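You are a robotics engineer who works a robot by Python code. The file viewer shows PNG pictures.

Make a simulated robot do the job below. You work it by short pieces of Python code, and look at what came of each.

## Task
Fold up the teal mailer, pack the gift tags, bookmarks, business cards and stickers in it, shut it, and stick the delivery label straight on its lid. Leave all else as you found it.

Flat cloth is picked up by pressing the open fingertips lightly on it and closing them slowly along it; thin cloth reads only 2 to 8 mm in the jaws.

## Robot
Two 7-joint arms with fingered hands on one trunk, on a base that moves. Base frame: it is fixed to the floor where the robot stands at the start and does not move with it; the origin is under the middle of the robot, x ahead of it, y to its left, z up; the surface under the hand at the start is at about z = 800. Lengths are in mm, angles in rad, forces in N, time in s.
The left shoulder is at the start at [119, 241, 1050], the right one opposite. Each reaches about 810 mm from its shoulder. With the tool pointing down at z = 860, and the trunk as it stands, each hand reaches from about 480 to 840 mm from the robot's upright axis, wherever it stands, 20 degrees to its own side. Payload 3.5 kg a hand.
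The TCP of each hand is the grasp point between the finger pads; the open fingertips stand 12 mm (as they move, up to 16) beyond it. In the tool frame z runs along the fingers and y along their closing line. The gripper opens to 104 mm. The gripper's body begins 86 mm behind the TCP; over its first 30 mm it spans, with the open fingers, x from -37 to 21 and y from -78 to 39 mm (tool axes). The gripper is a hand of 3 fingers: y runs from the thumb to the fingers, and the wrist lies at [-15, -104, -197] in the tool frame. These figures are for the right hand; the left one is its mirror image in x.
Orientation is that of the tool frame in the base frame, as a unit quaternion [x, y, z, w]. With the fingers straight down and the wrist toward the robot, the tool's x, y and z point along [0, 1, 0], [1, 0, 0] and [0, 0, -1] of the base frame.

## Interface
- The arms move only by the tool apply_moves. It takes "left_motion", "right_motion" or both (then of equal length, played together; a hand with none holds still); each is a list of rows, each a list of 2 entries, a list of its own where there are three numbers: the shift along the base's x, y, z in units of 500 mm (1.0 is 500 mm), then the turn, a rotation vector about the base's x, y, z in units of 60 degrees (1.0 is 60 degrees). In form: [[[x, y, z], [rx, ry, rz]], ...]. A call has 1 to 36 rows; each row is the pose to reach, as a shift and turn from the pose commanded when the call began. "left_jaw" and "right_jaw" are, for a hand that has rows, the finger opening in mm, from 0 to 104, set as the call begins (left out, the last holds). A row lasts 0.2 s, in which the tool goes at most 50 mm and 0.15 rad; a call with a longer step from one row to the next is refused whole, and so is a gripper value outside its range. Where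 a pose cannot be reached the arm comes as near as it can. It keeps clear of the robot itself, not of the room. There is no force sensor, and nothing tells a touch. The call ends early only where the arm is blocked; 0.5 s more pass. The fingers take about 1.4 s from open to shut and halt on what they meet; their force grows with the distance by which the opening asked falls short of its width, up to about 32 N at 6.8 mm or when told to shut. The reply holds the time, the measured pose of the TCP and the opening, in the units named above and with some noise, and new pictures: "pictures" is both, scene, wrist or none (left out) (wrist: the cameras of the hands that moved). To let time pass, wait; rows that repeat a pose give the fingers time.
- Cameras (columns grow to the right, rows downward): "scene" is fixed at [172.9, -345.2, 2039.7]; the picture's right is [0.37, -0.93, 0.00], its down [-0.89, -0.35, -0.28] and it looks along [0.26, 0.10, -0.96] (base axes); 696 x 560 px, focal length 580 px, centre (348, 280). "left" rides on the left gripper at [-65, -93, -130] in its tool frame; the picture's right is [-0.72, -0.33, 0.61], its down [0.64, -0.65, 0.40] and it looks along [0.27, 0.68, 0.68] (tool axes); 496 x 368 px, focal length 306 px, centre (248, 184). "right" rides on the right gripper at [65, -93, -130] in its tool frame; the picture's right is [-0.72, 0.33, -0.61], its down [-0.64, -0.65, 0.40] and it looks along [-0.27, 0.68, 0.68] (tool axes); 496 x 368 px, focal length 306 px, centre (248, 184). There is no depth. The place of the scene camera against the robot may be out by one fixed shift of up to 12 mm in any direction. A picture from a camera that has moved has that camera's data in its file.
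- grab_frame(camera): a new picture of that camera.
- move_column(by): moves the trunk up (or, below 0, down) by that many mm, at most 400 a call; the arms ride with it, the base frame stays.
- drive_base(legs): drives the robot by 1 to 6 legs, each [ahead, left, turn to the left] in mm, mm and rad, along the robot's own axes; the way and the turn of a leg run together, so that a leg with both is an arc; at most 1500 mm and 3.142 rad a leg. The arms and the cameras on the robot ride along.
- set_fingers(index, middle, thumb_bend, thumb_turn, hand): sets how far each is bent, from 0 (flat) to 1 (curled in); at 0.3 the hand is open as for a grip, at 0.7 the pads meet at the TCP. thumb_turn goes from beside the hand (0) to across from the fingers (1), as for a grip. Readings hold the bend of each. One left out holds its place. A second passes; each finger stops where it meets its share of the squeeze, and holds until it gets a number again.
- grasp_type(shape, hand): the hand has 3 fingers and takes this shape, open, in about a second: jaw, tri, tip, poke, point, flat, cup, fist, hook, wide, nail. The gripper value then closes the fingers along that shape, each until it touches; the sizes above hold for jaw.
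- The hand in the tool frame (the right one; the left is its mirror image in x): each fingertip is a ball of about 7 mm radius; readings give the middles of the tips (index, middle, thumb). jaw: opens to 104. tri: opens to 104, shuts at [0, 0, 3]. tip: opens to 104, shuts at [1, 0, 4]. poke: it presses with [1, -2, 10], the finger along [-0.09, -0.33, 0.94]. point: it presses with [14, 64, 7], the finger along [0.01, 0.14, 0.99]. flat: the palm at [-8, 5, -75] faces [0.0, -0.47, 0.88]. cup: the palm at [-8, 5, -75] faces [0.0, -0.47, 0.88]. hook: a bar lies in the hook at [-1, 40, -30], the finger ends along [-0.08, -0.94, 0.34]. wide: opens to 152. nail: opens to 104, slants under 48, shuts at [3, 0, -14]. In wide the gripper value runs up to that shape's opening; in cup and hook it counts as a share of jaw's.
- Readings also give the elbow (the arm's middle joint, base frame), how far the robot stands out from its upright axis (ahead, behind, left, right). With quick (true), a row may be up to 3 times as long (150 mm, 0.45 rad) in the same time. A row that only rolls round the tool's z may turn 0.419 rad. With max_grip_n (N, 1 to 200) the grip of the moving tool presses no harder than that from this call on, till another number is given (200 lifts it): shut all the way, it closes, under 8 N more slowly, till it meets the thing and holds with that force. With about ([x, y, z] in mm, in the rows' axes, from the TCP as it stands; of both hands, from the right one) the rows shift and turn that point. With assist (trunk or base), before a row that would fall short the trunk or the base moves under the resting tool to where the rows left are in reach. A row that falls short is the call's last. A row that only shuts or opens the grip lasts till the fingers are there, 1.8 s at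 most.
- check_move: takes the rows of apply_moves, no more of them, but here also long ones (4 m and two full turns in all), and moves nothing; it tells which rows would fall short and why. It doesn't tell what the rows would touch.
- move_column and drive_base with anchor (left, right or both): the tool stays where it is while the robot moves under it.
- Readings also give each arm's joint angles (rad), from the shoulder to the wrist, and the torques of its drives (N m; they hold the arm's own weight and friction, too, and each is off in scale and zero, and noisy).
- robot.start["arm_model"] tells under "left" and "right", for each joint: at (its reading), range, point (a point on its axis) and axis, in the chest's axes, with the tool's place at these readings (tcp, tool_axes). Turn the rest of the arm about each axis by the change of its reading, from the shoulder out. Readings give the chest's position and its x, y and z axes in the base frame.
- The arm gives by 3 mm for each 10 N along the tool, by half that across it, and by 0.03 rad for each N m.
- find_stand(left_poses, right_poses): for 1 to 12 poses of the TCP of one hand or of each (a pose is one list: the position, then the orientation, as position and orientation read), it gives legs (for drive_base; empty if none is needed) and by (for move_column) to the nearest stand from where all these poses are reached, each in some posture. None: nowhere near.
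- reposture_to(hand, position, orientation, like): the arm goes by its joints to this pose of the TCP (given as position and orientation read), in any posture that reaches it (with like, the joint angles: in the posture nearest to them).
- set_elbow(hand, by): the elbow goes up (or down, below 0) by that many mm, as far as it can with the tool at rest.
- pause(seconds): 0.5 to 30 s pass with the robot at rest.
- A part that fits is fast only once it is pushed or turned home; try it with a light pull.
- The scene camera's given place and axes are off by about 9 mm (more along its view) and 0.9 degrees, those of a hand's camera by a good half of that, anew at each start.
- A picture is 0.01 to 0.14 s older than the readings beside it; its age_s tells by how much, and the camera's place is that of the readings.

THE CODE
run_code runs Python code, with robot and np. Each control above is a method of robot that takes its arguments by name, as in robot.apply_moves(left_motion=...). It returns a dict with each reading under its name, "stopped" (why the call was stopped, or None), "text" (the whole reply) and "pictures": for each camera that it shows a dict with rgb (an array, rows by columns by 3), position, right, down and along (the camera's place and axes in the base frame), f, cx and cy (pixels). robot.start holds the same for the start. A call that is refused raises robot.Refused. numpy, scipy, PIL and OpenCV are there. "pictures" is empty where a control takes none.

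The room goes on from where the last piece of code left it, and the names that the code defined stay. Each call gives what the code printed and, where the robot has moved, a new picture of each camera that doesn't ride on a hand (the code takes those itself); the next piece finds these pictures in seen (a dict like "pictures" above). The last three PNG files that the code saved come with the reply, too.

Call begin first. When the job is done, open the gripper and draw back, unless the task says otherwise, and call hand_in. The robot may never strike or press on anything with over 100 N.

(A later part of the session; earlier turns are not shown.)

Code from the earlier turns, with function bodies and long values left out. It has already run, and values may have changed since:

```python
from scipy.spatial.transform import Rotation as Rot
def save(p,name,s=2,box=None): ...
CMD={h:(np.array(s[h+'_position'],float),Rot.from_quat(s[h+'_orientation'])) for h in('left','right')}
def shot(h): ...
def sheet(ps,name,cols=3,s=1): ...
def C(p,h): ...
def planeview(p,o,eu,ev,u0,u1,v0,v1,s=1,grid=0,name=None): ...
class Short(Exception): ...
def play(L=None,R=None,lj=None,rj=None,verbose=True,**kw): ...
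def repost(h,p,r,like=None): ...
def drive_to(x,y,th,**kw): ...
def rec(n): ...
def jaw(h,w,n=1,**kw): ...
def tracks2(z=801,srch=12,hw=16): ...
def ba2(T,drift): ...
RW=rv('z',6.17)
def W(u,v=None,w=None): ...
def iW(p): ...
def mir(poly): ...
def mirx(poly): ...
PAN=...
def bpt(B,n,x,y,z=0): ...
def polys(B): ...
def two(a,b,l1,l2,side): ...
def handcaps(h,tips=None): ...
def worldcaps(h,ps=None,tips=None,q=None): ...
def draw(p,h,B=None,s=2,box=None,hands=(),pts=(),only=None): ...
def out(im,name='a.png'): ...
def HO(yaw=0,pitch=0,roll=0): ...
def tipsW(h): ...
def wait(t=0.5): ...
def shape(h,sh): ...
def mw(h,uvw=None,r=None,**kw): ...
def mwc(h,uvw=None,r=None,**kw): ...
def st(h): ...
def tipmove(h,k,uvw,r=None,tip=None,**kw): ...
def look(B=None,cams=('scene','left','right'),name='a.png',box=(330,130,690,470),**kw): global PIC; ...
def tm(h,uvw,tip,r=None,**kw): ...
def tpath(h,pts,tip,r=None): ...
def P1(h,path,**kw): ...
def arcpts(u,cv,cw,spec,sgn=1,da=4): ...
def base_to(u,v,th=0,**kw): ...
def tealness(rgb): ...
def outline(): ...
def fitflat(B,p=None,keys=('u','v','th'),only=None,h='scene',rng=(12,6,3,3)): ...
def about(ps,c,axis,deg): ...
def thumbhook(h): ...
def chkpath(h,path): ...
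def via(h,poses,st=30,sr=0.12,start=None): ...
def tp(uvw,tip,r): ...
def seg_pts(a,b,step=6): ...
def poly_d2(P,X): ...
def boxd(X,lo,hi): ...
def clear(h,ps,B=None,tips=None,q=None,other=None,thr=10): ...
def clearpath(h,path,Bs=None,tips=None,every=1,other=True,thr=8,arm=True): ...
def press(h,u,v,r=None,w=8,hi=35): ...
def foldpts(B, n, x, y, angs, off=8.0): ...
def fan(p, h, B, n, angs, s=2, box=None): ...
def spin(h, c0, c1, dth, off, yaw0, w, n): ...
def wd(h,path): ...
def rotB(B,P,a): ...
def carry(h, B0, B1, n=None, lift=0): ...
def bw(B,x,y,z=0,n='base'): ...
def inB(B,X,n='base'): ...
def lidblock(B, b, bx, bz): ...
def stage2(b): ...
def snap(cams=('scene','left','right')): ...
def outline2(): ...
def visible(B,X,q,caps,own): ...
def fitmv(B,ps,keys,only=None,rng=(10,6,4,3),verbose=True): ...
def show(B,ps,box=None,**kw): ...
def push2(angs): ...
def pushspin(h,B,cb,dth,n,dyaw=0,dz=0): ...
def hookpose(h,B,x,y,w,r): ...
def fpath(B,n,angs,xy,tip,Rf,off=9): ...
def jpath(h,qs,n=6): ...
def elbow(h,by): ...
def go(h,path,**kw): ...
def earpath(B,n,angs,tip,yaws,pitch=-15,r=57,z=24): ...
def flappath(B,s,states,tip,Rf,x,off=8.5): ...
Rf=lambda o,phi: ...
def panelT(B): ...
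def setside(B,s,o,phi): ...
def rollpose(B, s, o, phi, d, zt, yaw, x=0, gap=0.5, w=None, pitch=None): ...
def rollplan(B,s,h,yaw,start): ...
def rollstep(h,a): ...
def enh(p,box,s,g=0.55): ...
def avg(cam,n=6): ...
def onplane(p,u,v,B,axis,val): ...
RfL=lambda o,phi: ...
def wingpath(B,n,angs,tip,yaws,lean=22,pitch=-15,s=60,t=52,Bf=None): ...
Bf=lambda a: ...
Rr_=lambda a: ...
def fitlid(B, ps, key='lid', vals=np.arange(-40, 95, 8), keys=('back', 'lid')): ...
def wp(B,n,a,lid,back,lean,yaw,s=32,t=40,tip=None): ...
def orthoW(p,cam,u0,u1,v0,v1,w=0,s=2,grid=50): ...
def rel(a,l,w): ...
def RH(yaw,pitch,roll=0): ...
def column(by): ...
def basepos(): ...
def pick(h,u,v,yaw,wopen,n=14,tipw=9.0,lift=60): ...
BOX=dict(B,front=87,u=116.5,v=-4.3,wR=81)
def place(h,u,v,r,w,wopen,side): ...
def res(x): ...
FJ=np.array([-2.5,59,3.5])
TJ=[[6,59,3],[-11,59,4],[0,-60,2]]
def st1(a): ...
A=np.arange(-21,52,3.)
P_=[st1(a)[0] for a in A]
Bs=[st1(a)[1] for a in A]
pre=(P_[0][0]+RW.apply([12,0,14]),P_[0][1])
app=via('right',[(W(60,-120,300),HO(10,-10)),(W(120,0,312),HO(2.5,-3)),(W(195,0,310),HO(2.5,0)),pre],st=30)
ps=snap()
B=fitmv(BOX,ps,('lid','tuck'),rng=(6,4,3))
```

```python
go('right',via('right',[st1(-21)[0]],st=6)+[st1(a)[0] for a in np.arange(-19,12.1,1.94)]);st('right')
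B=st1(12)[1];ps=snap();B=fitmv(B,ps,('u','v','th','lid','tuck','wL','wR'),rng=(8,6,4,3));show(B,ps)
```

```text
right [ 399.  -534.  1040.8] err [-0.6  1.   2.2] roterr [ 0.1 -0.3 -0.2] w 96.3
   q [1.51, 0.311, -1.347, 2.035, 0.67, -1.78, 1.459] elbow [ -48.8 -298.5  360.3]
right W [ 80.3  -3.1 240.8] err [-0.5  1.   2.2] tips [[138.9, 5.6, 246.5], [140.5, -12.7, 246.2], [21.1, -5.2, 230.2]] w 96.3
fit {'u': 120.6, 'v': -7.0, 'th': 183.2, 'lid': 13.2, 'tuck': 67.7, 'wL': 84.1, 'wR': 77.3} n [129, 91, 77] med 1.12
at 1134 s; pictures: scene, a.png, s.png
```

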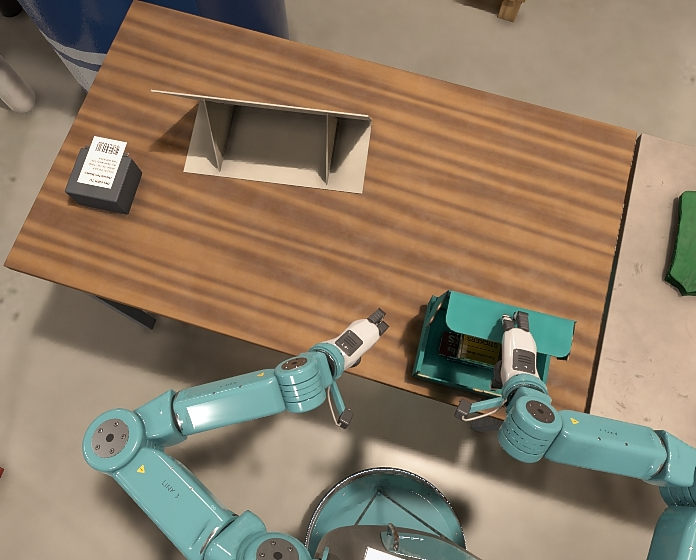

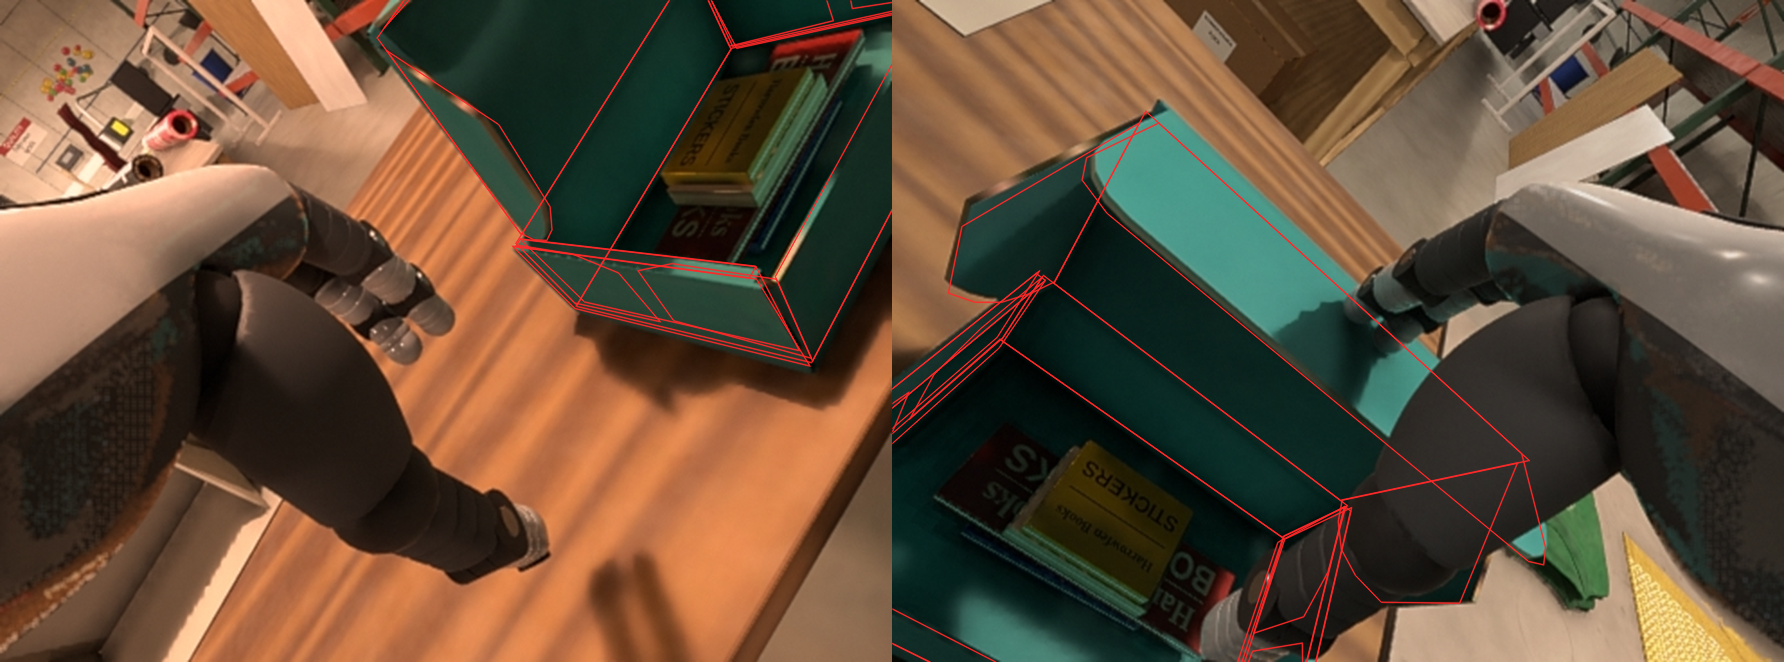

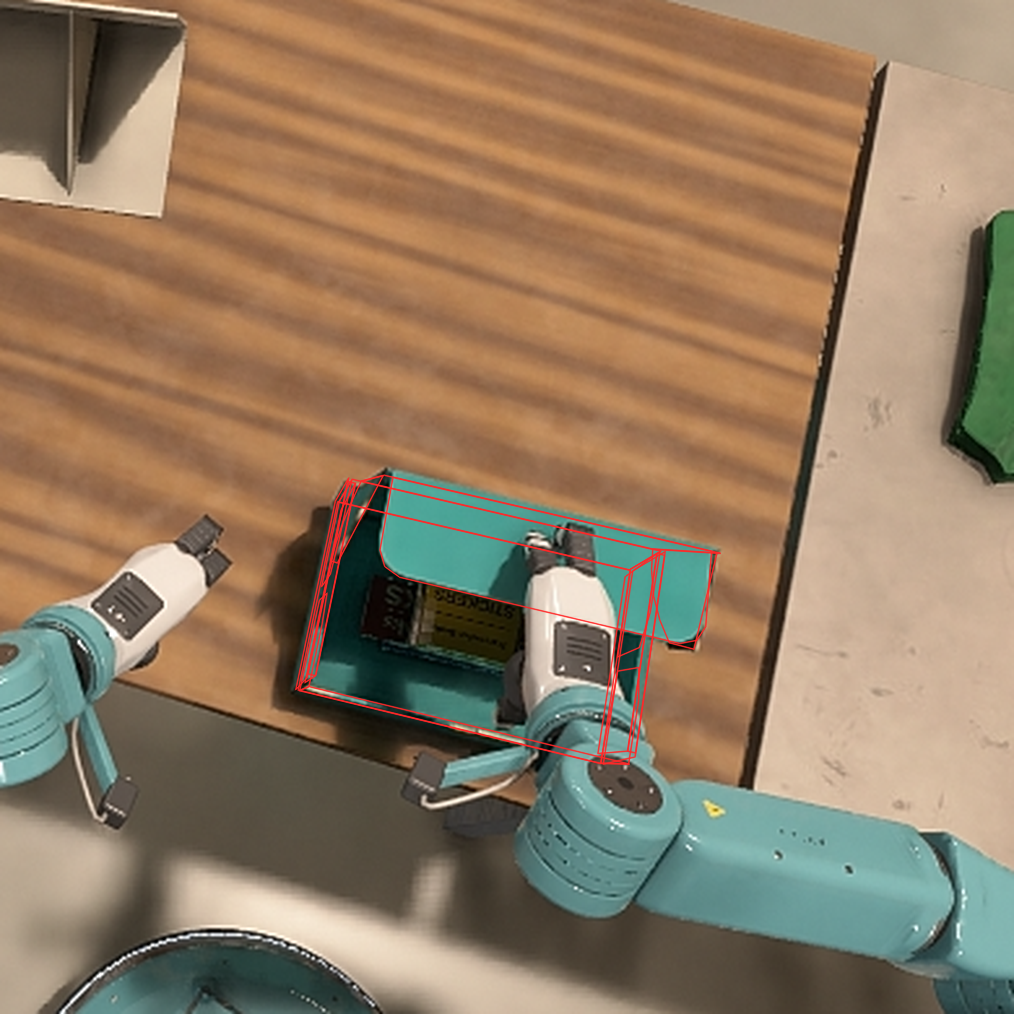

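```python
ims=[]
def look():
    l=avg('left',2);r=avg('right',2)
    return np.hstack([enh(l,(230,20,390,180),3.5),enh(r,(0,90,160,250),3.5)])
ims.append(look())
go('right',[st1(a)[0] for a in np.arange(13.5,20.1,1.3)]);st('right');ims.append(look())
go('right',[st1(a)[0] for a in np.arange(21.5,28.1,1.3)]);st('right');ims.append(look())
sheet(ims,'b.png',1,0.9)
B=st1(28)[1];ps=snap();B=fitmv(B,ps,('back','lid','tuck','wL','wR'),rng=(8,6,4,3));show(B,ps)
```

```text
right [ 378.6 -536.8 1028.3] err [0.  1.4 1.4] roterr [-0.3 -0.   0.1] w 96.4
   q [1.478, 0.318, -1.388, 2.131, 0.602, -1.827, 1.522] elbow [ -49.1 -299.   349.4]
right W [ 59.8  -3.6 228.3] err [0.2 1.4 1.4] tips [[118.0, 5.3, 235.7], [119.8, -12.9, 235.5], [0.9, -6.2, 216.0]] w 96.4
right [ 356.5 -541.5 1012.3] err [-2.5 -0.3 -0. ] roterr [-0.2  0.   0.3] w 95.5
   q [1.438, 0.318, -1.445, 2.217, 0.518, -1.873, 1.587] elbow [ -54.3 -298.6  334.3]
right W [ 37.3  -5.9 212.3] err [-2.5 -0.1 -0. ] tips [[95.2, 3.2, 221.7], [94.2, -14.1, 221.2], [-21.0, -8.3, 198.5]] w 95.5
fit {'back': 92.1, 'lid': 18.8, 'tuck': 86.2, 'wL': 87.4, 'wR': 80.0} n [152, 94, 93] med 1.3
at 1141 s; pictures: scene, b.png, a.png, s.png
```

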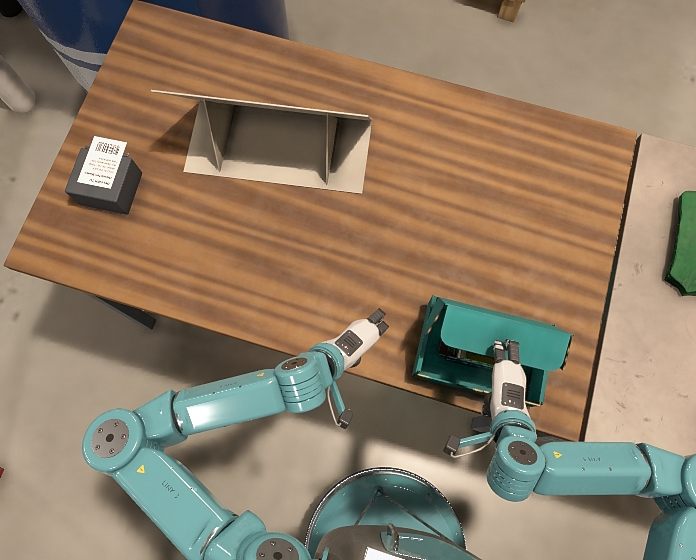

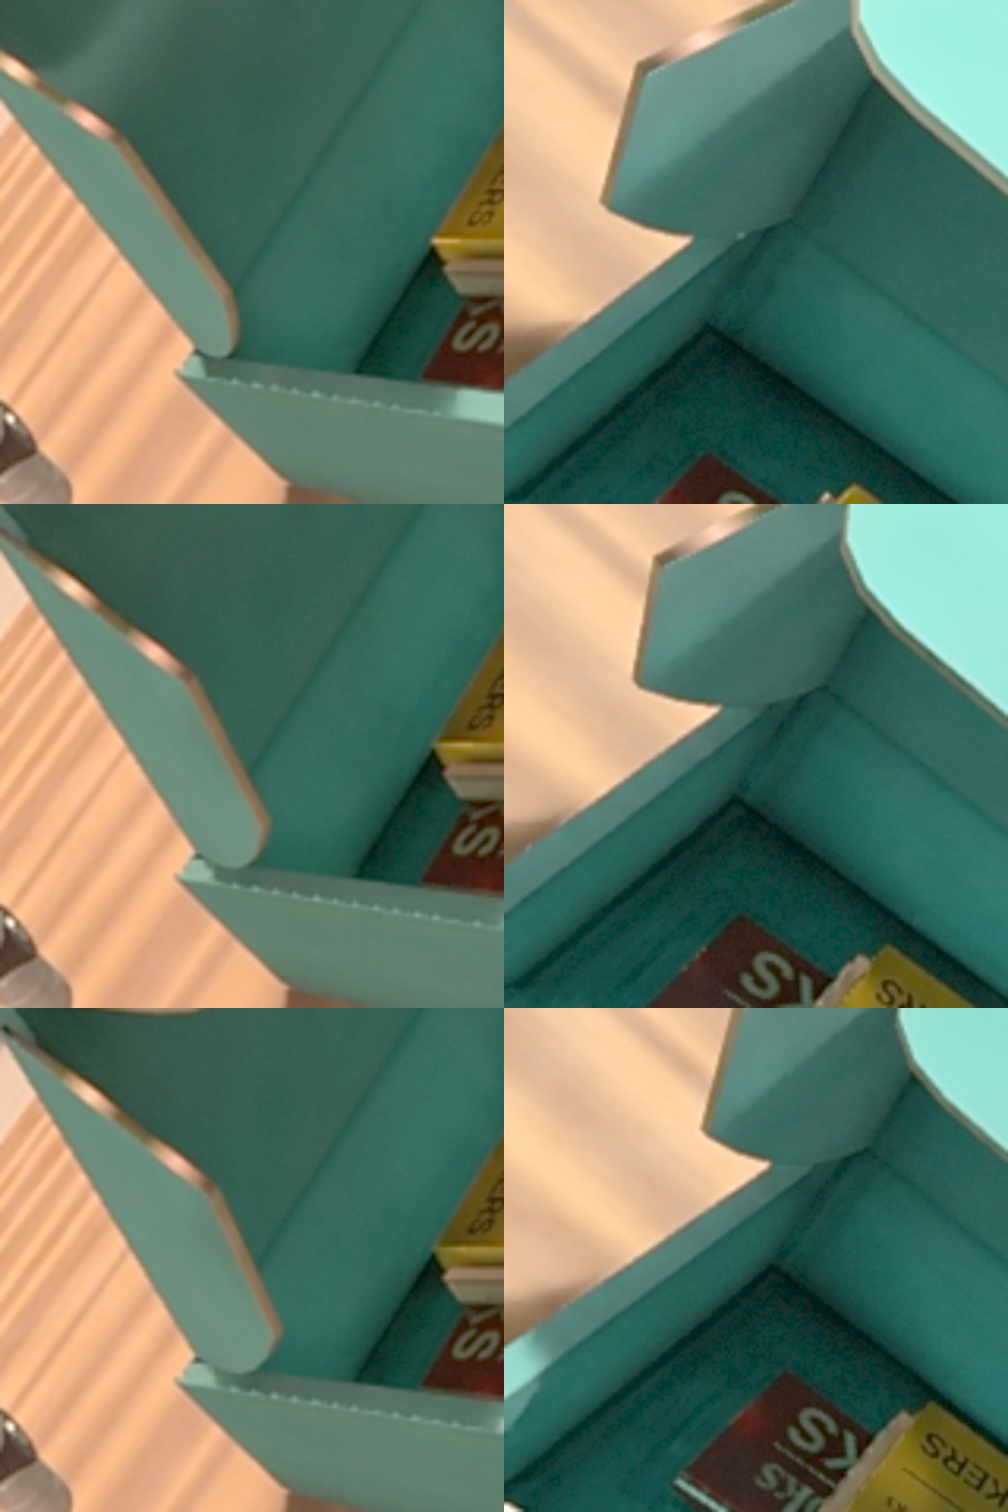

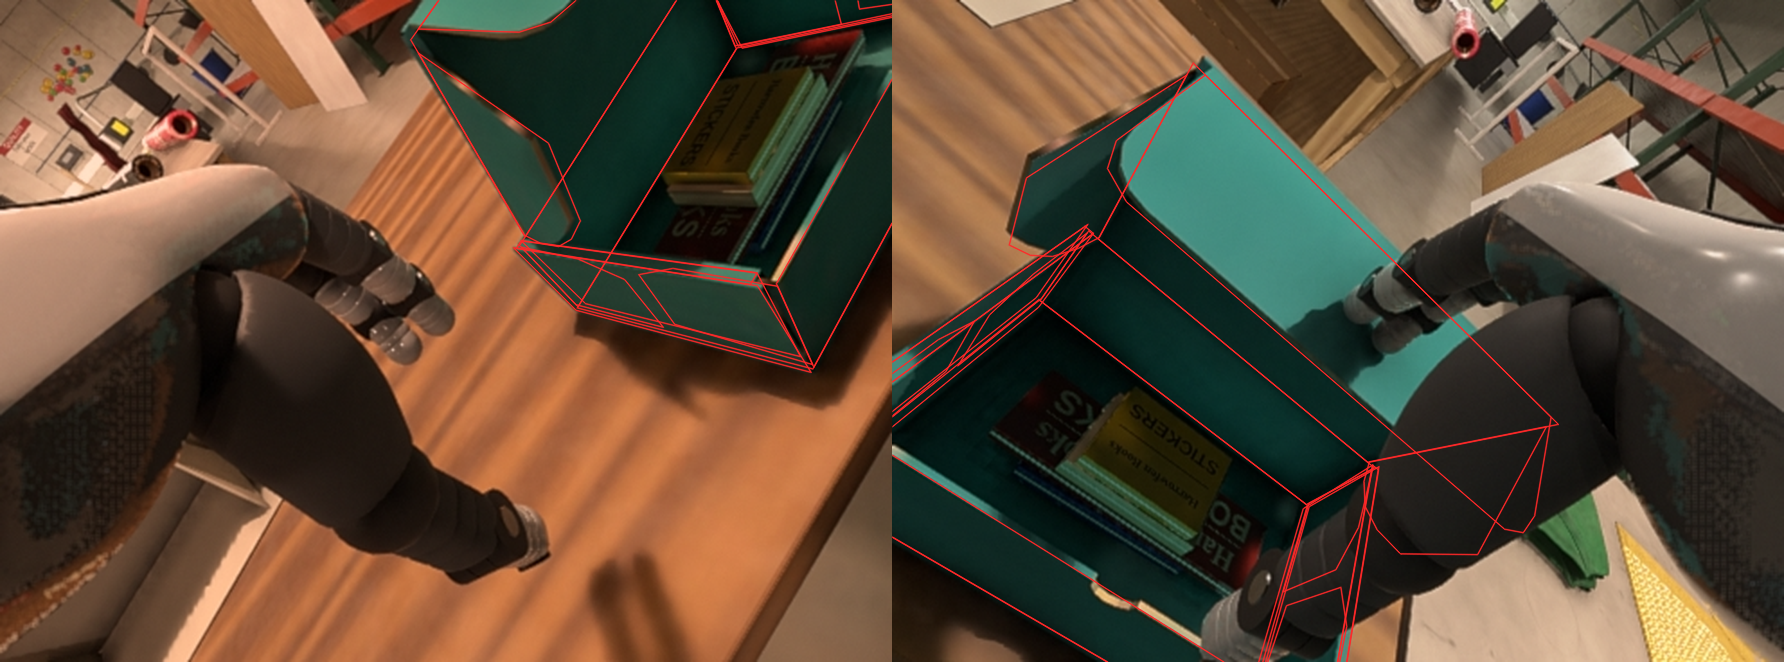

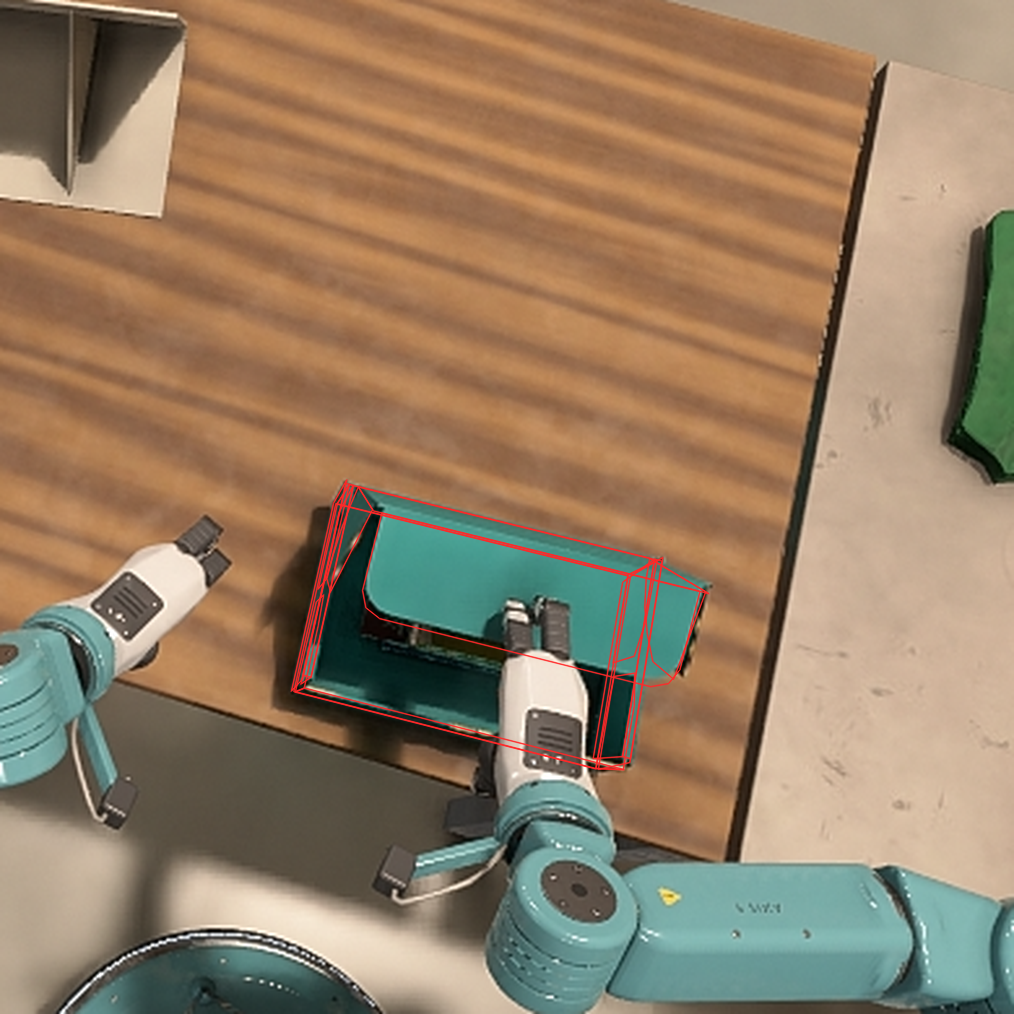

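```python
B2=dict(BOX);B2.update(lid=19,tuck=86,wR=78)
TC=np.array([[-6,7,4],[11,7,4],[0,-8,3]]);TIPC=np.array([2.5,5,4])
rL=HO(-70,-45)
tgt=bpt(B2,'wR',-258,-156,-35);print(iW(tgt))
pth=via('left',[(W(80,215,175),HO(-50,-30)),(tgt-rL.apply(TIPC),rL)],st=20)
print(wd('left',pth));clearpath('left',pth,B2,tips=TC,thr=25)
go('left',pth,lj=0);st('left')
l=avg('left',3);save(l,'b.png',2.5)
```

```text
[128.2 154.2 162.6]
(281, 454)
left clear: {'f0tip-wR': (21.5, 8)}
left [ 423.1 -369.1  962.1] err [-1.5 -1.2  0.2] roterr [-0.2 -0.2  0. ] w 8.9
   q [0.682, 0.826, -0.668, 1.562, 2.316, -0.801, -1.403] elbow [-201.6  461.2  236.4]
left W [122.  158.3 162.1] err [-1.7 -1.   0.2] tips [[120.9, 146.6, 165.4], [135.2, 153.3, 163.7], [118.1, 167.6, 147.9]] w 8.9
at 1145 s; pictures: scene, b.png
```

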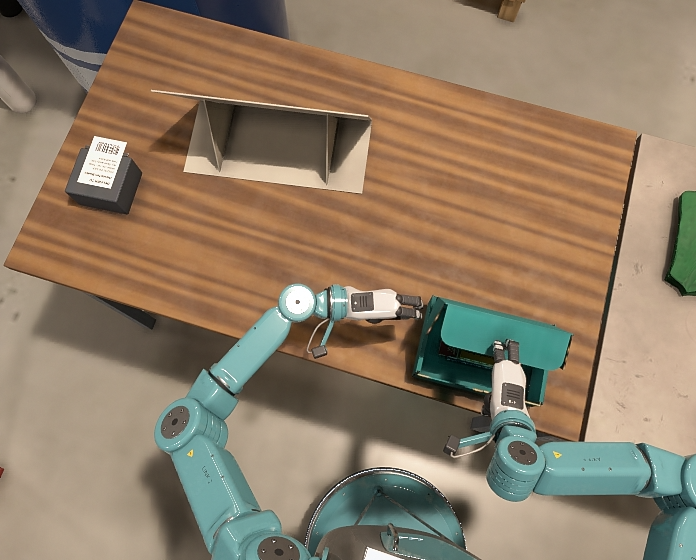

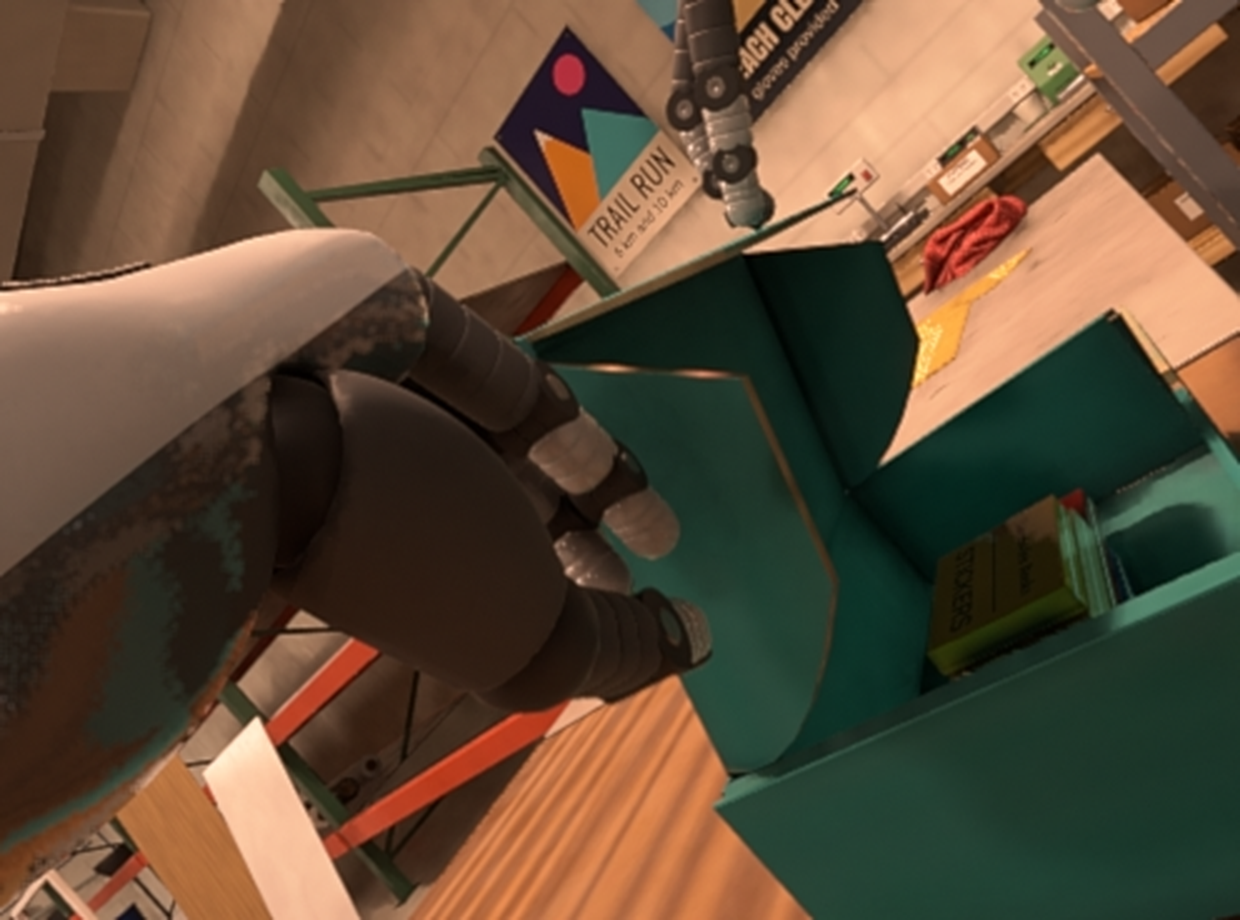

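```python
go('right',[st1(a)[0] for a in (27,26,25,24)])
ims=[shot('left')]
c=iW(CMD['left'][0])
mw('left',c+[0,-17,-2],st=5,verbose=False);st('left');ims.append(shot('left'))
mw('left',c+[0,-24,-3],st=2,verbose=False);st('left');ims.append(shot('left'))
mw('left',c+[0,-29,-4],st=2,verbose=False);st('left');ims.append(shot('left'))
sheet([enh(x,(220,60,496,368),2.3) for x in ims],'b.png',2)
r=avg('right',2);save(r,'a.png',2)
```

```text
right [ 367.6 -539.  1021.7] err [-0.9  0.7  1.7] roterr [ 0.1 -0.2 -0.1] w 96.6
   q [1.468, 0.318, -1.419, 2.18, 0.569, -1.852, 1.571] elbow [ -53.5 -298.5  346.4]
left W [123.7 140.7 160.2] err [ 0.1 -1.6  0.3] tips [[119.8, 134.0, 159.8], [134.0, 142.6, 158.9], [124.6, 142.3, 155.9]] w 0.0
left W [124.3 135.9 159.2] err [0.6 0.6 0.3] tips [[120.4, 129.2, 158.8], [134.6, 137.8, 157.8], [125.1, 137.5, 154.9]] w 0.0
left W [123.4 131.6 158.9] err [-0.3  1.3  1. ] tips [[119.4, 124.9, 158.5], [133.6, 133.5, 157.5], [124.2, 133.2, 154.6]] w 0.0
at 1153 s; pictures: scene, b.png, a.png
```

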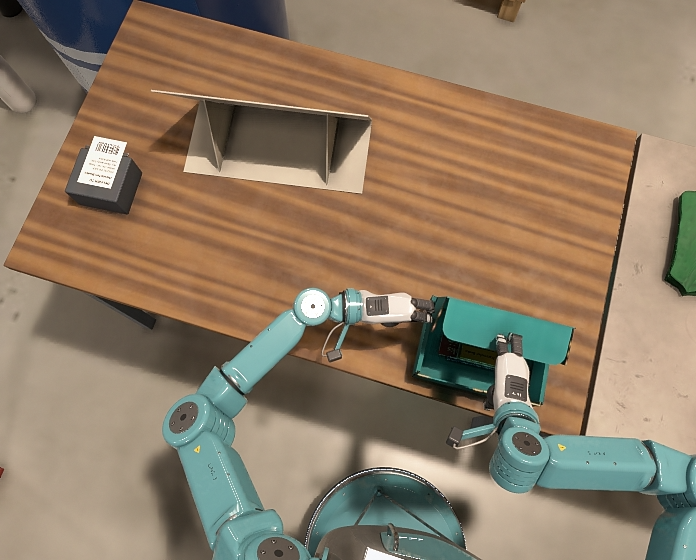

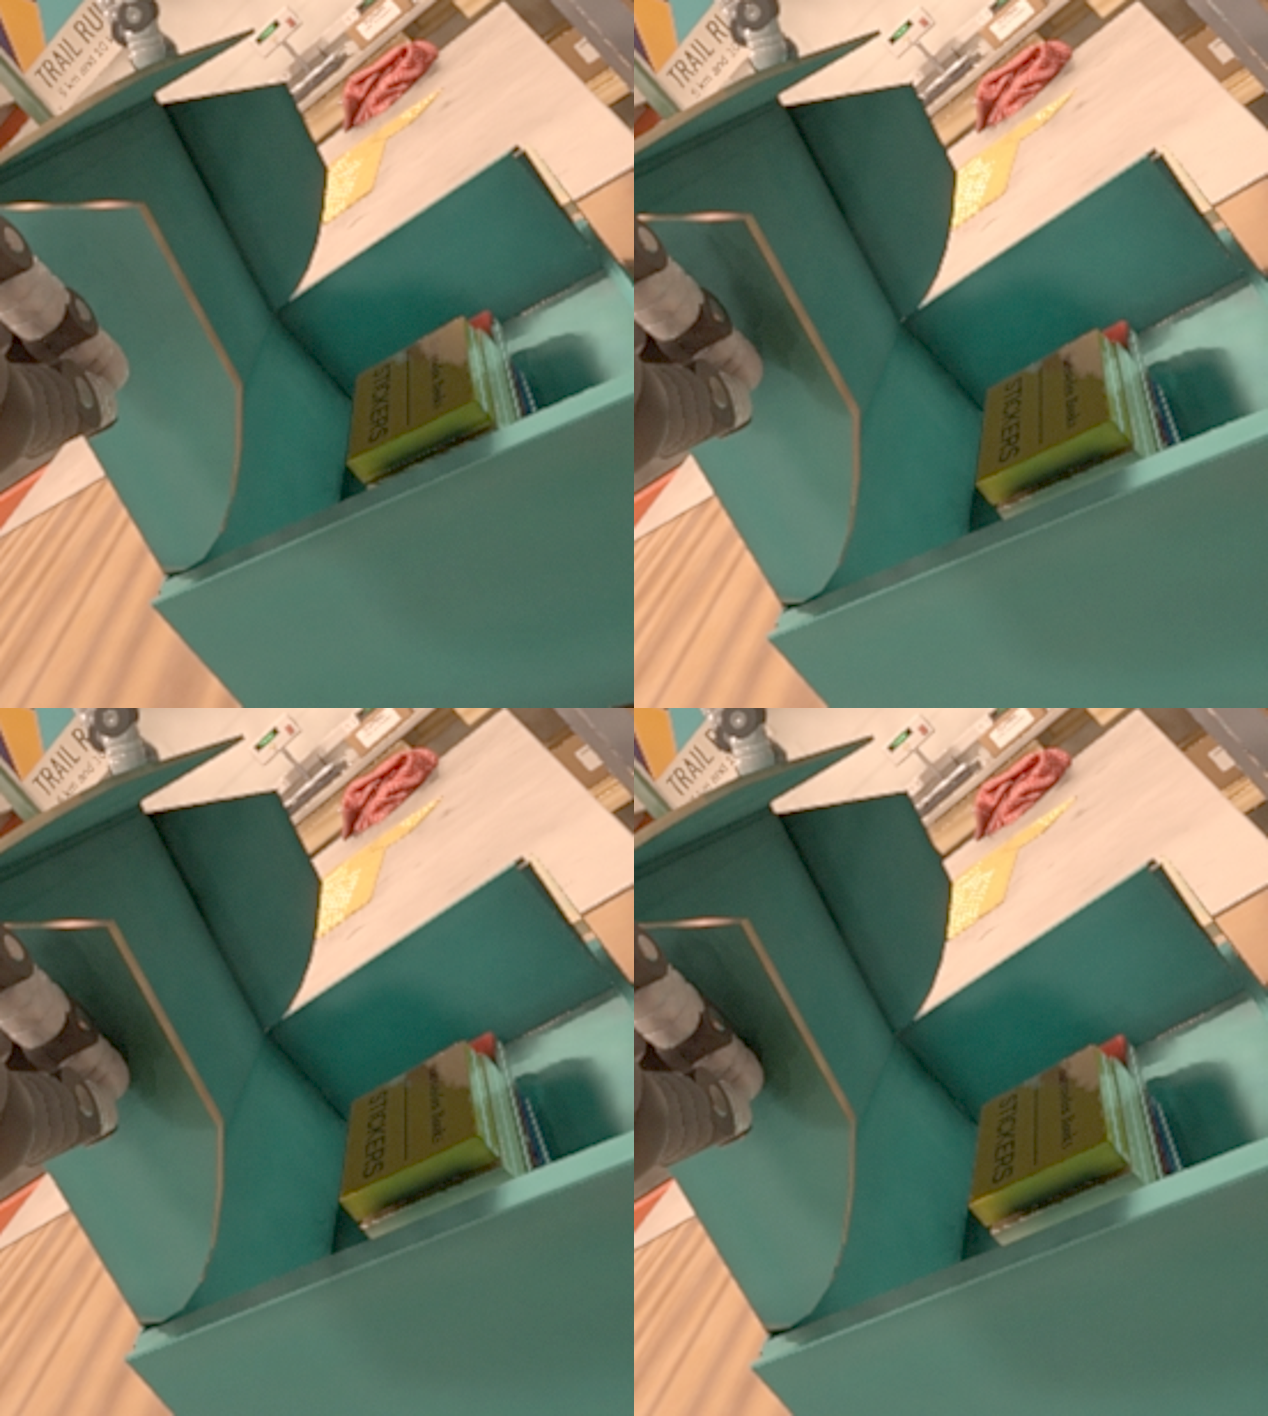

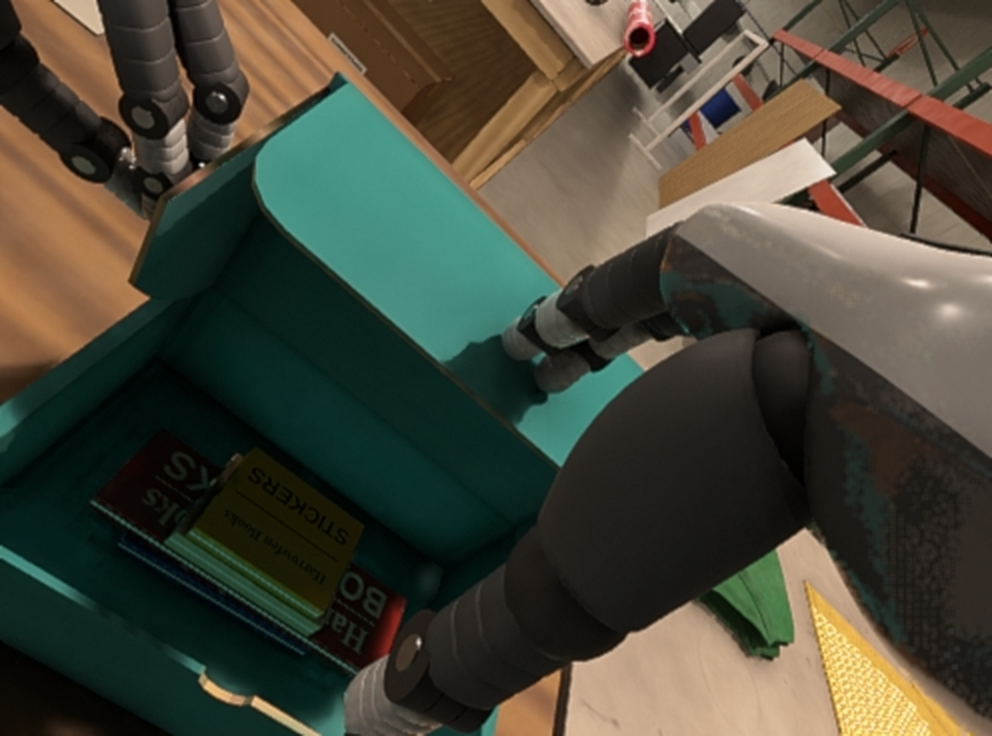

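```python
mw('left',c+[0,-37,-4],st=2,verbose=False);st('left');ims=[shot('left')]
def hinge(B): 
    Rm,t=panelT(B)['back'];return Rm@np.array([-158,0,0.])+t, Rm@np.array([0,1,0.])
def swing(h,d,tip,B=None,turn=1.0,step=1.3,dr=0,start=None):
    o,ax=hinge(B or BOX);p,r=start or CMD[h];X=p+r.apply(tip);n=max(1,int(np.ceil(abs(d)/step)));out=[]
    rad=(X-o)-ax*((X-o)@ax);rad/=np.linalg.norm(rad)
    for i in range(1,n+1):
        Q=Rot.from_rotvec(ax*np.radians(d*i/n));r2=Rot.from_rotvec(ax*np.radians(d*i/n*turn))*r
        out.append((o+Q.apply(X-o+rad*dr*i/n)-r2.apply(tip),r2))
    return out
pr=swing('right',12,FJ,dr=-2);pl=swing('left',12,[-6,7,4],turn=0)
print(iW(pr[-1][0]),iW(pl[-1][0]),chkpath('right',pr),chkpath('left',pl))
assert iW(pr[-1][0])[0]<iW(CMD['right'][0])[0]
play(L=pl,R=pr);ims.append(shot('left'))
sheet([enh(x,(220,60,496,368),2.6) for x in ims],'b.png',2)
r=avg('right',2);save(r,'a.png',2)
```

```text
left W [123.9 122.9 159. ] err [0.2 0.6 1.1] tips [[120.0, 116.2, 158.6], [134.2, 124.8, 157.7], [124.7, 124.4, 154.7]] w 0.0
[ 24.7  -6.5 184.6] [108.3 121.6 141.1] True True
left [ 414.5 -407.3  941.5] err [ 1.1 -0.3  0.4] roterr [-0.3 -0.1  0.1] w 0.0
right [ 344.7 -543.3  986. ] err [0.7 0.1 1.4] roterr [-0.1 -0.3 -0.1] w 96.0
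at 1160 s; pictures: scene, b.png, a.png
```

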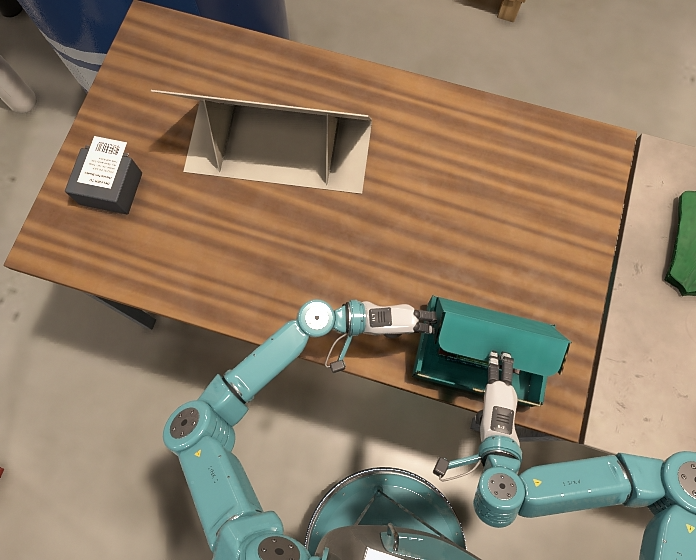

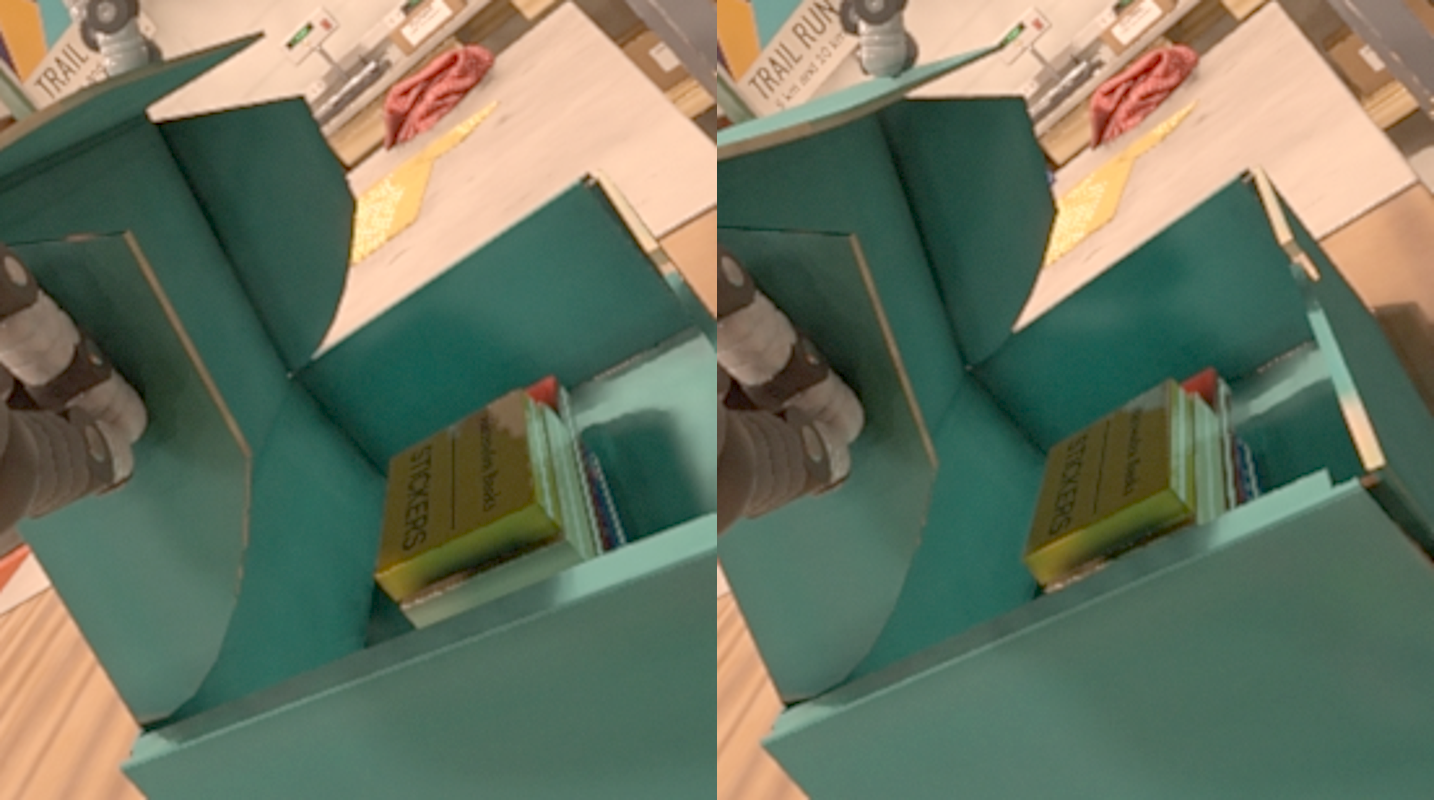

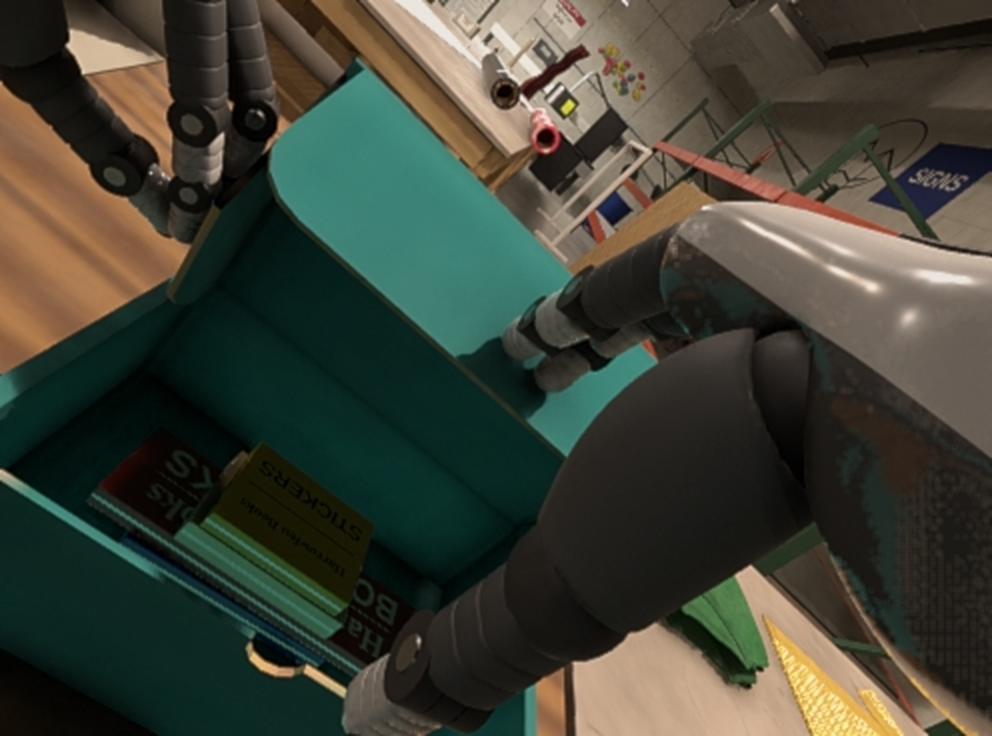

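```python
ps=snap();B=dict(BOX);B.update(lid=23,tuck=92,wR=92,wL=85)
B=fitmv(B,ps,('back','lid','tuck','wL','wR'),rng=(8,6,4,3));show(B,ps)
print([inB(B,W(t),'tuck').round(1) for t in tipsW('right')])
l=avg('left',4);out(enh(l,(290,130,400,240),9),'b.png')
```

```text
fit {'back': 93.0, 'lid': 20.6, 'tuck': 95.9, 'wL': 82.7, 'wR': 98.3} n [165, 179, 79] med 1.29
[array([-366.7,   -8.8,  -11.2]), array([-365.8,    7.7,  -11.8]), array([-484.9,   -2.5,  -24.8])]
at 1164 s; pictures: a.png, s.png, b.png
```

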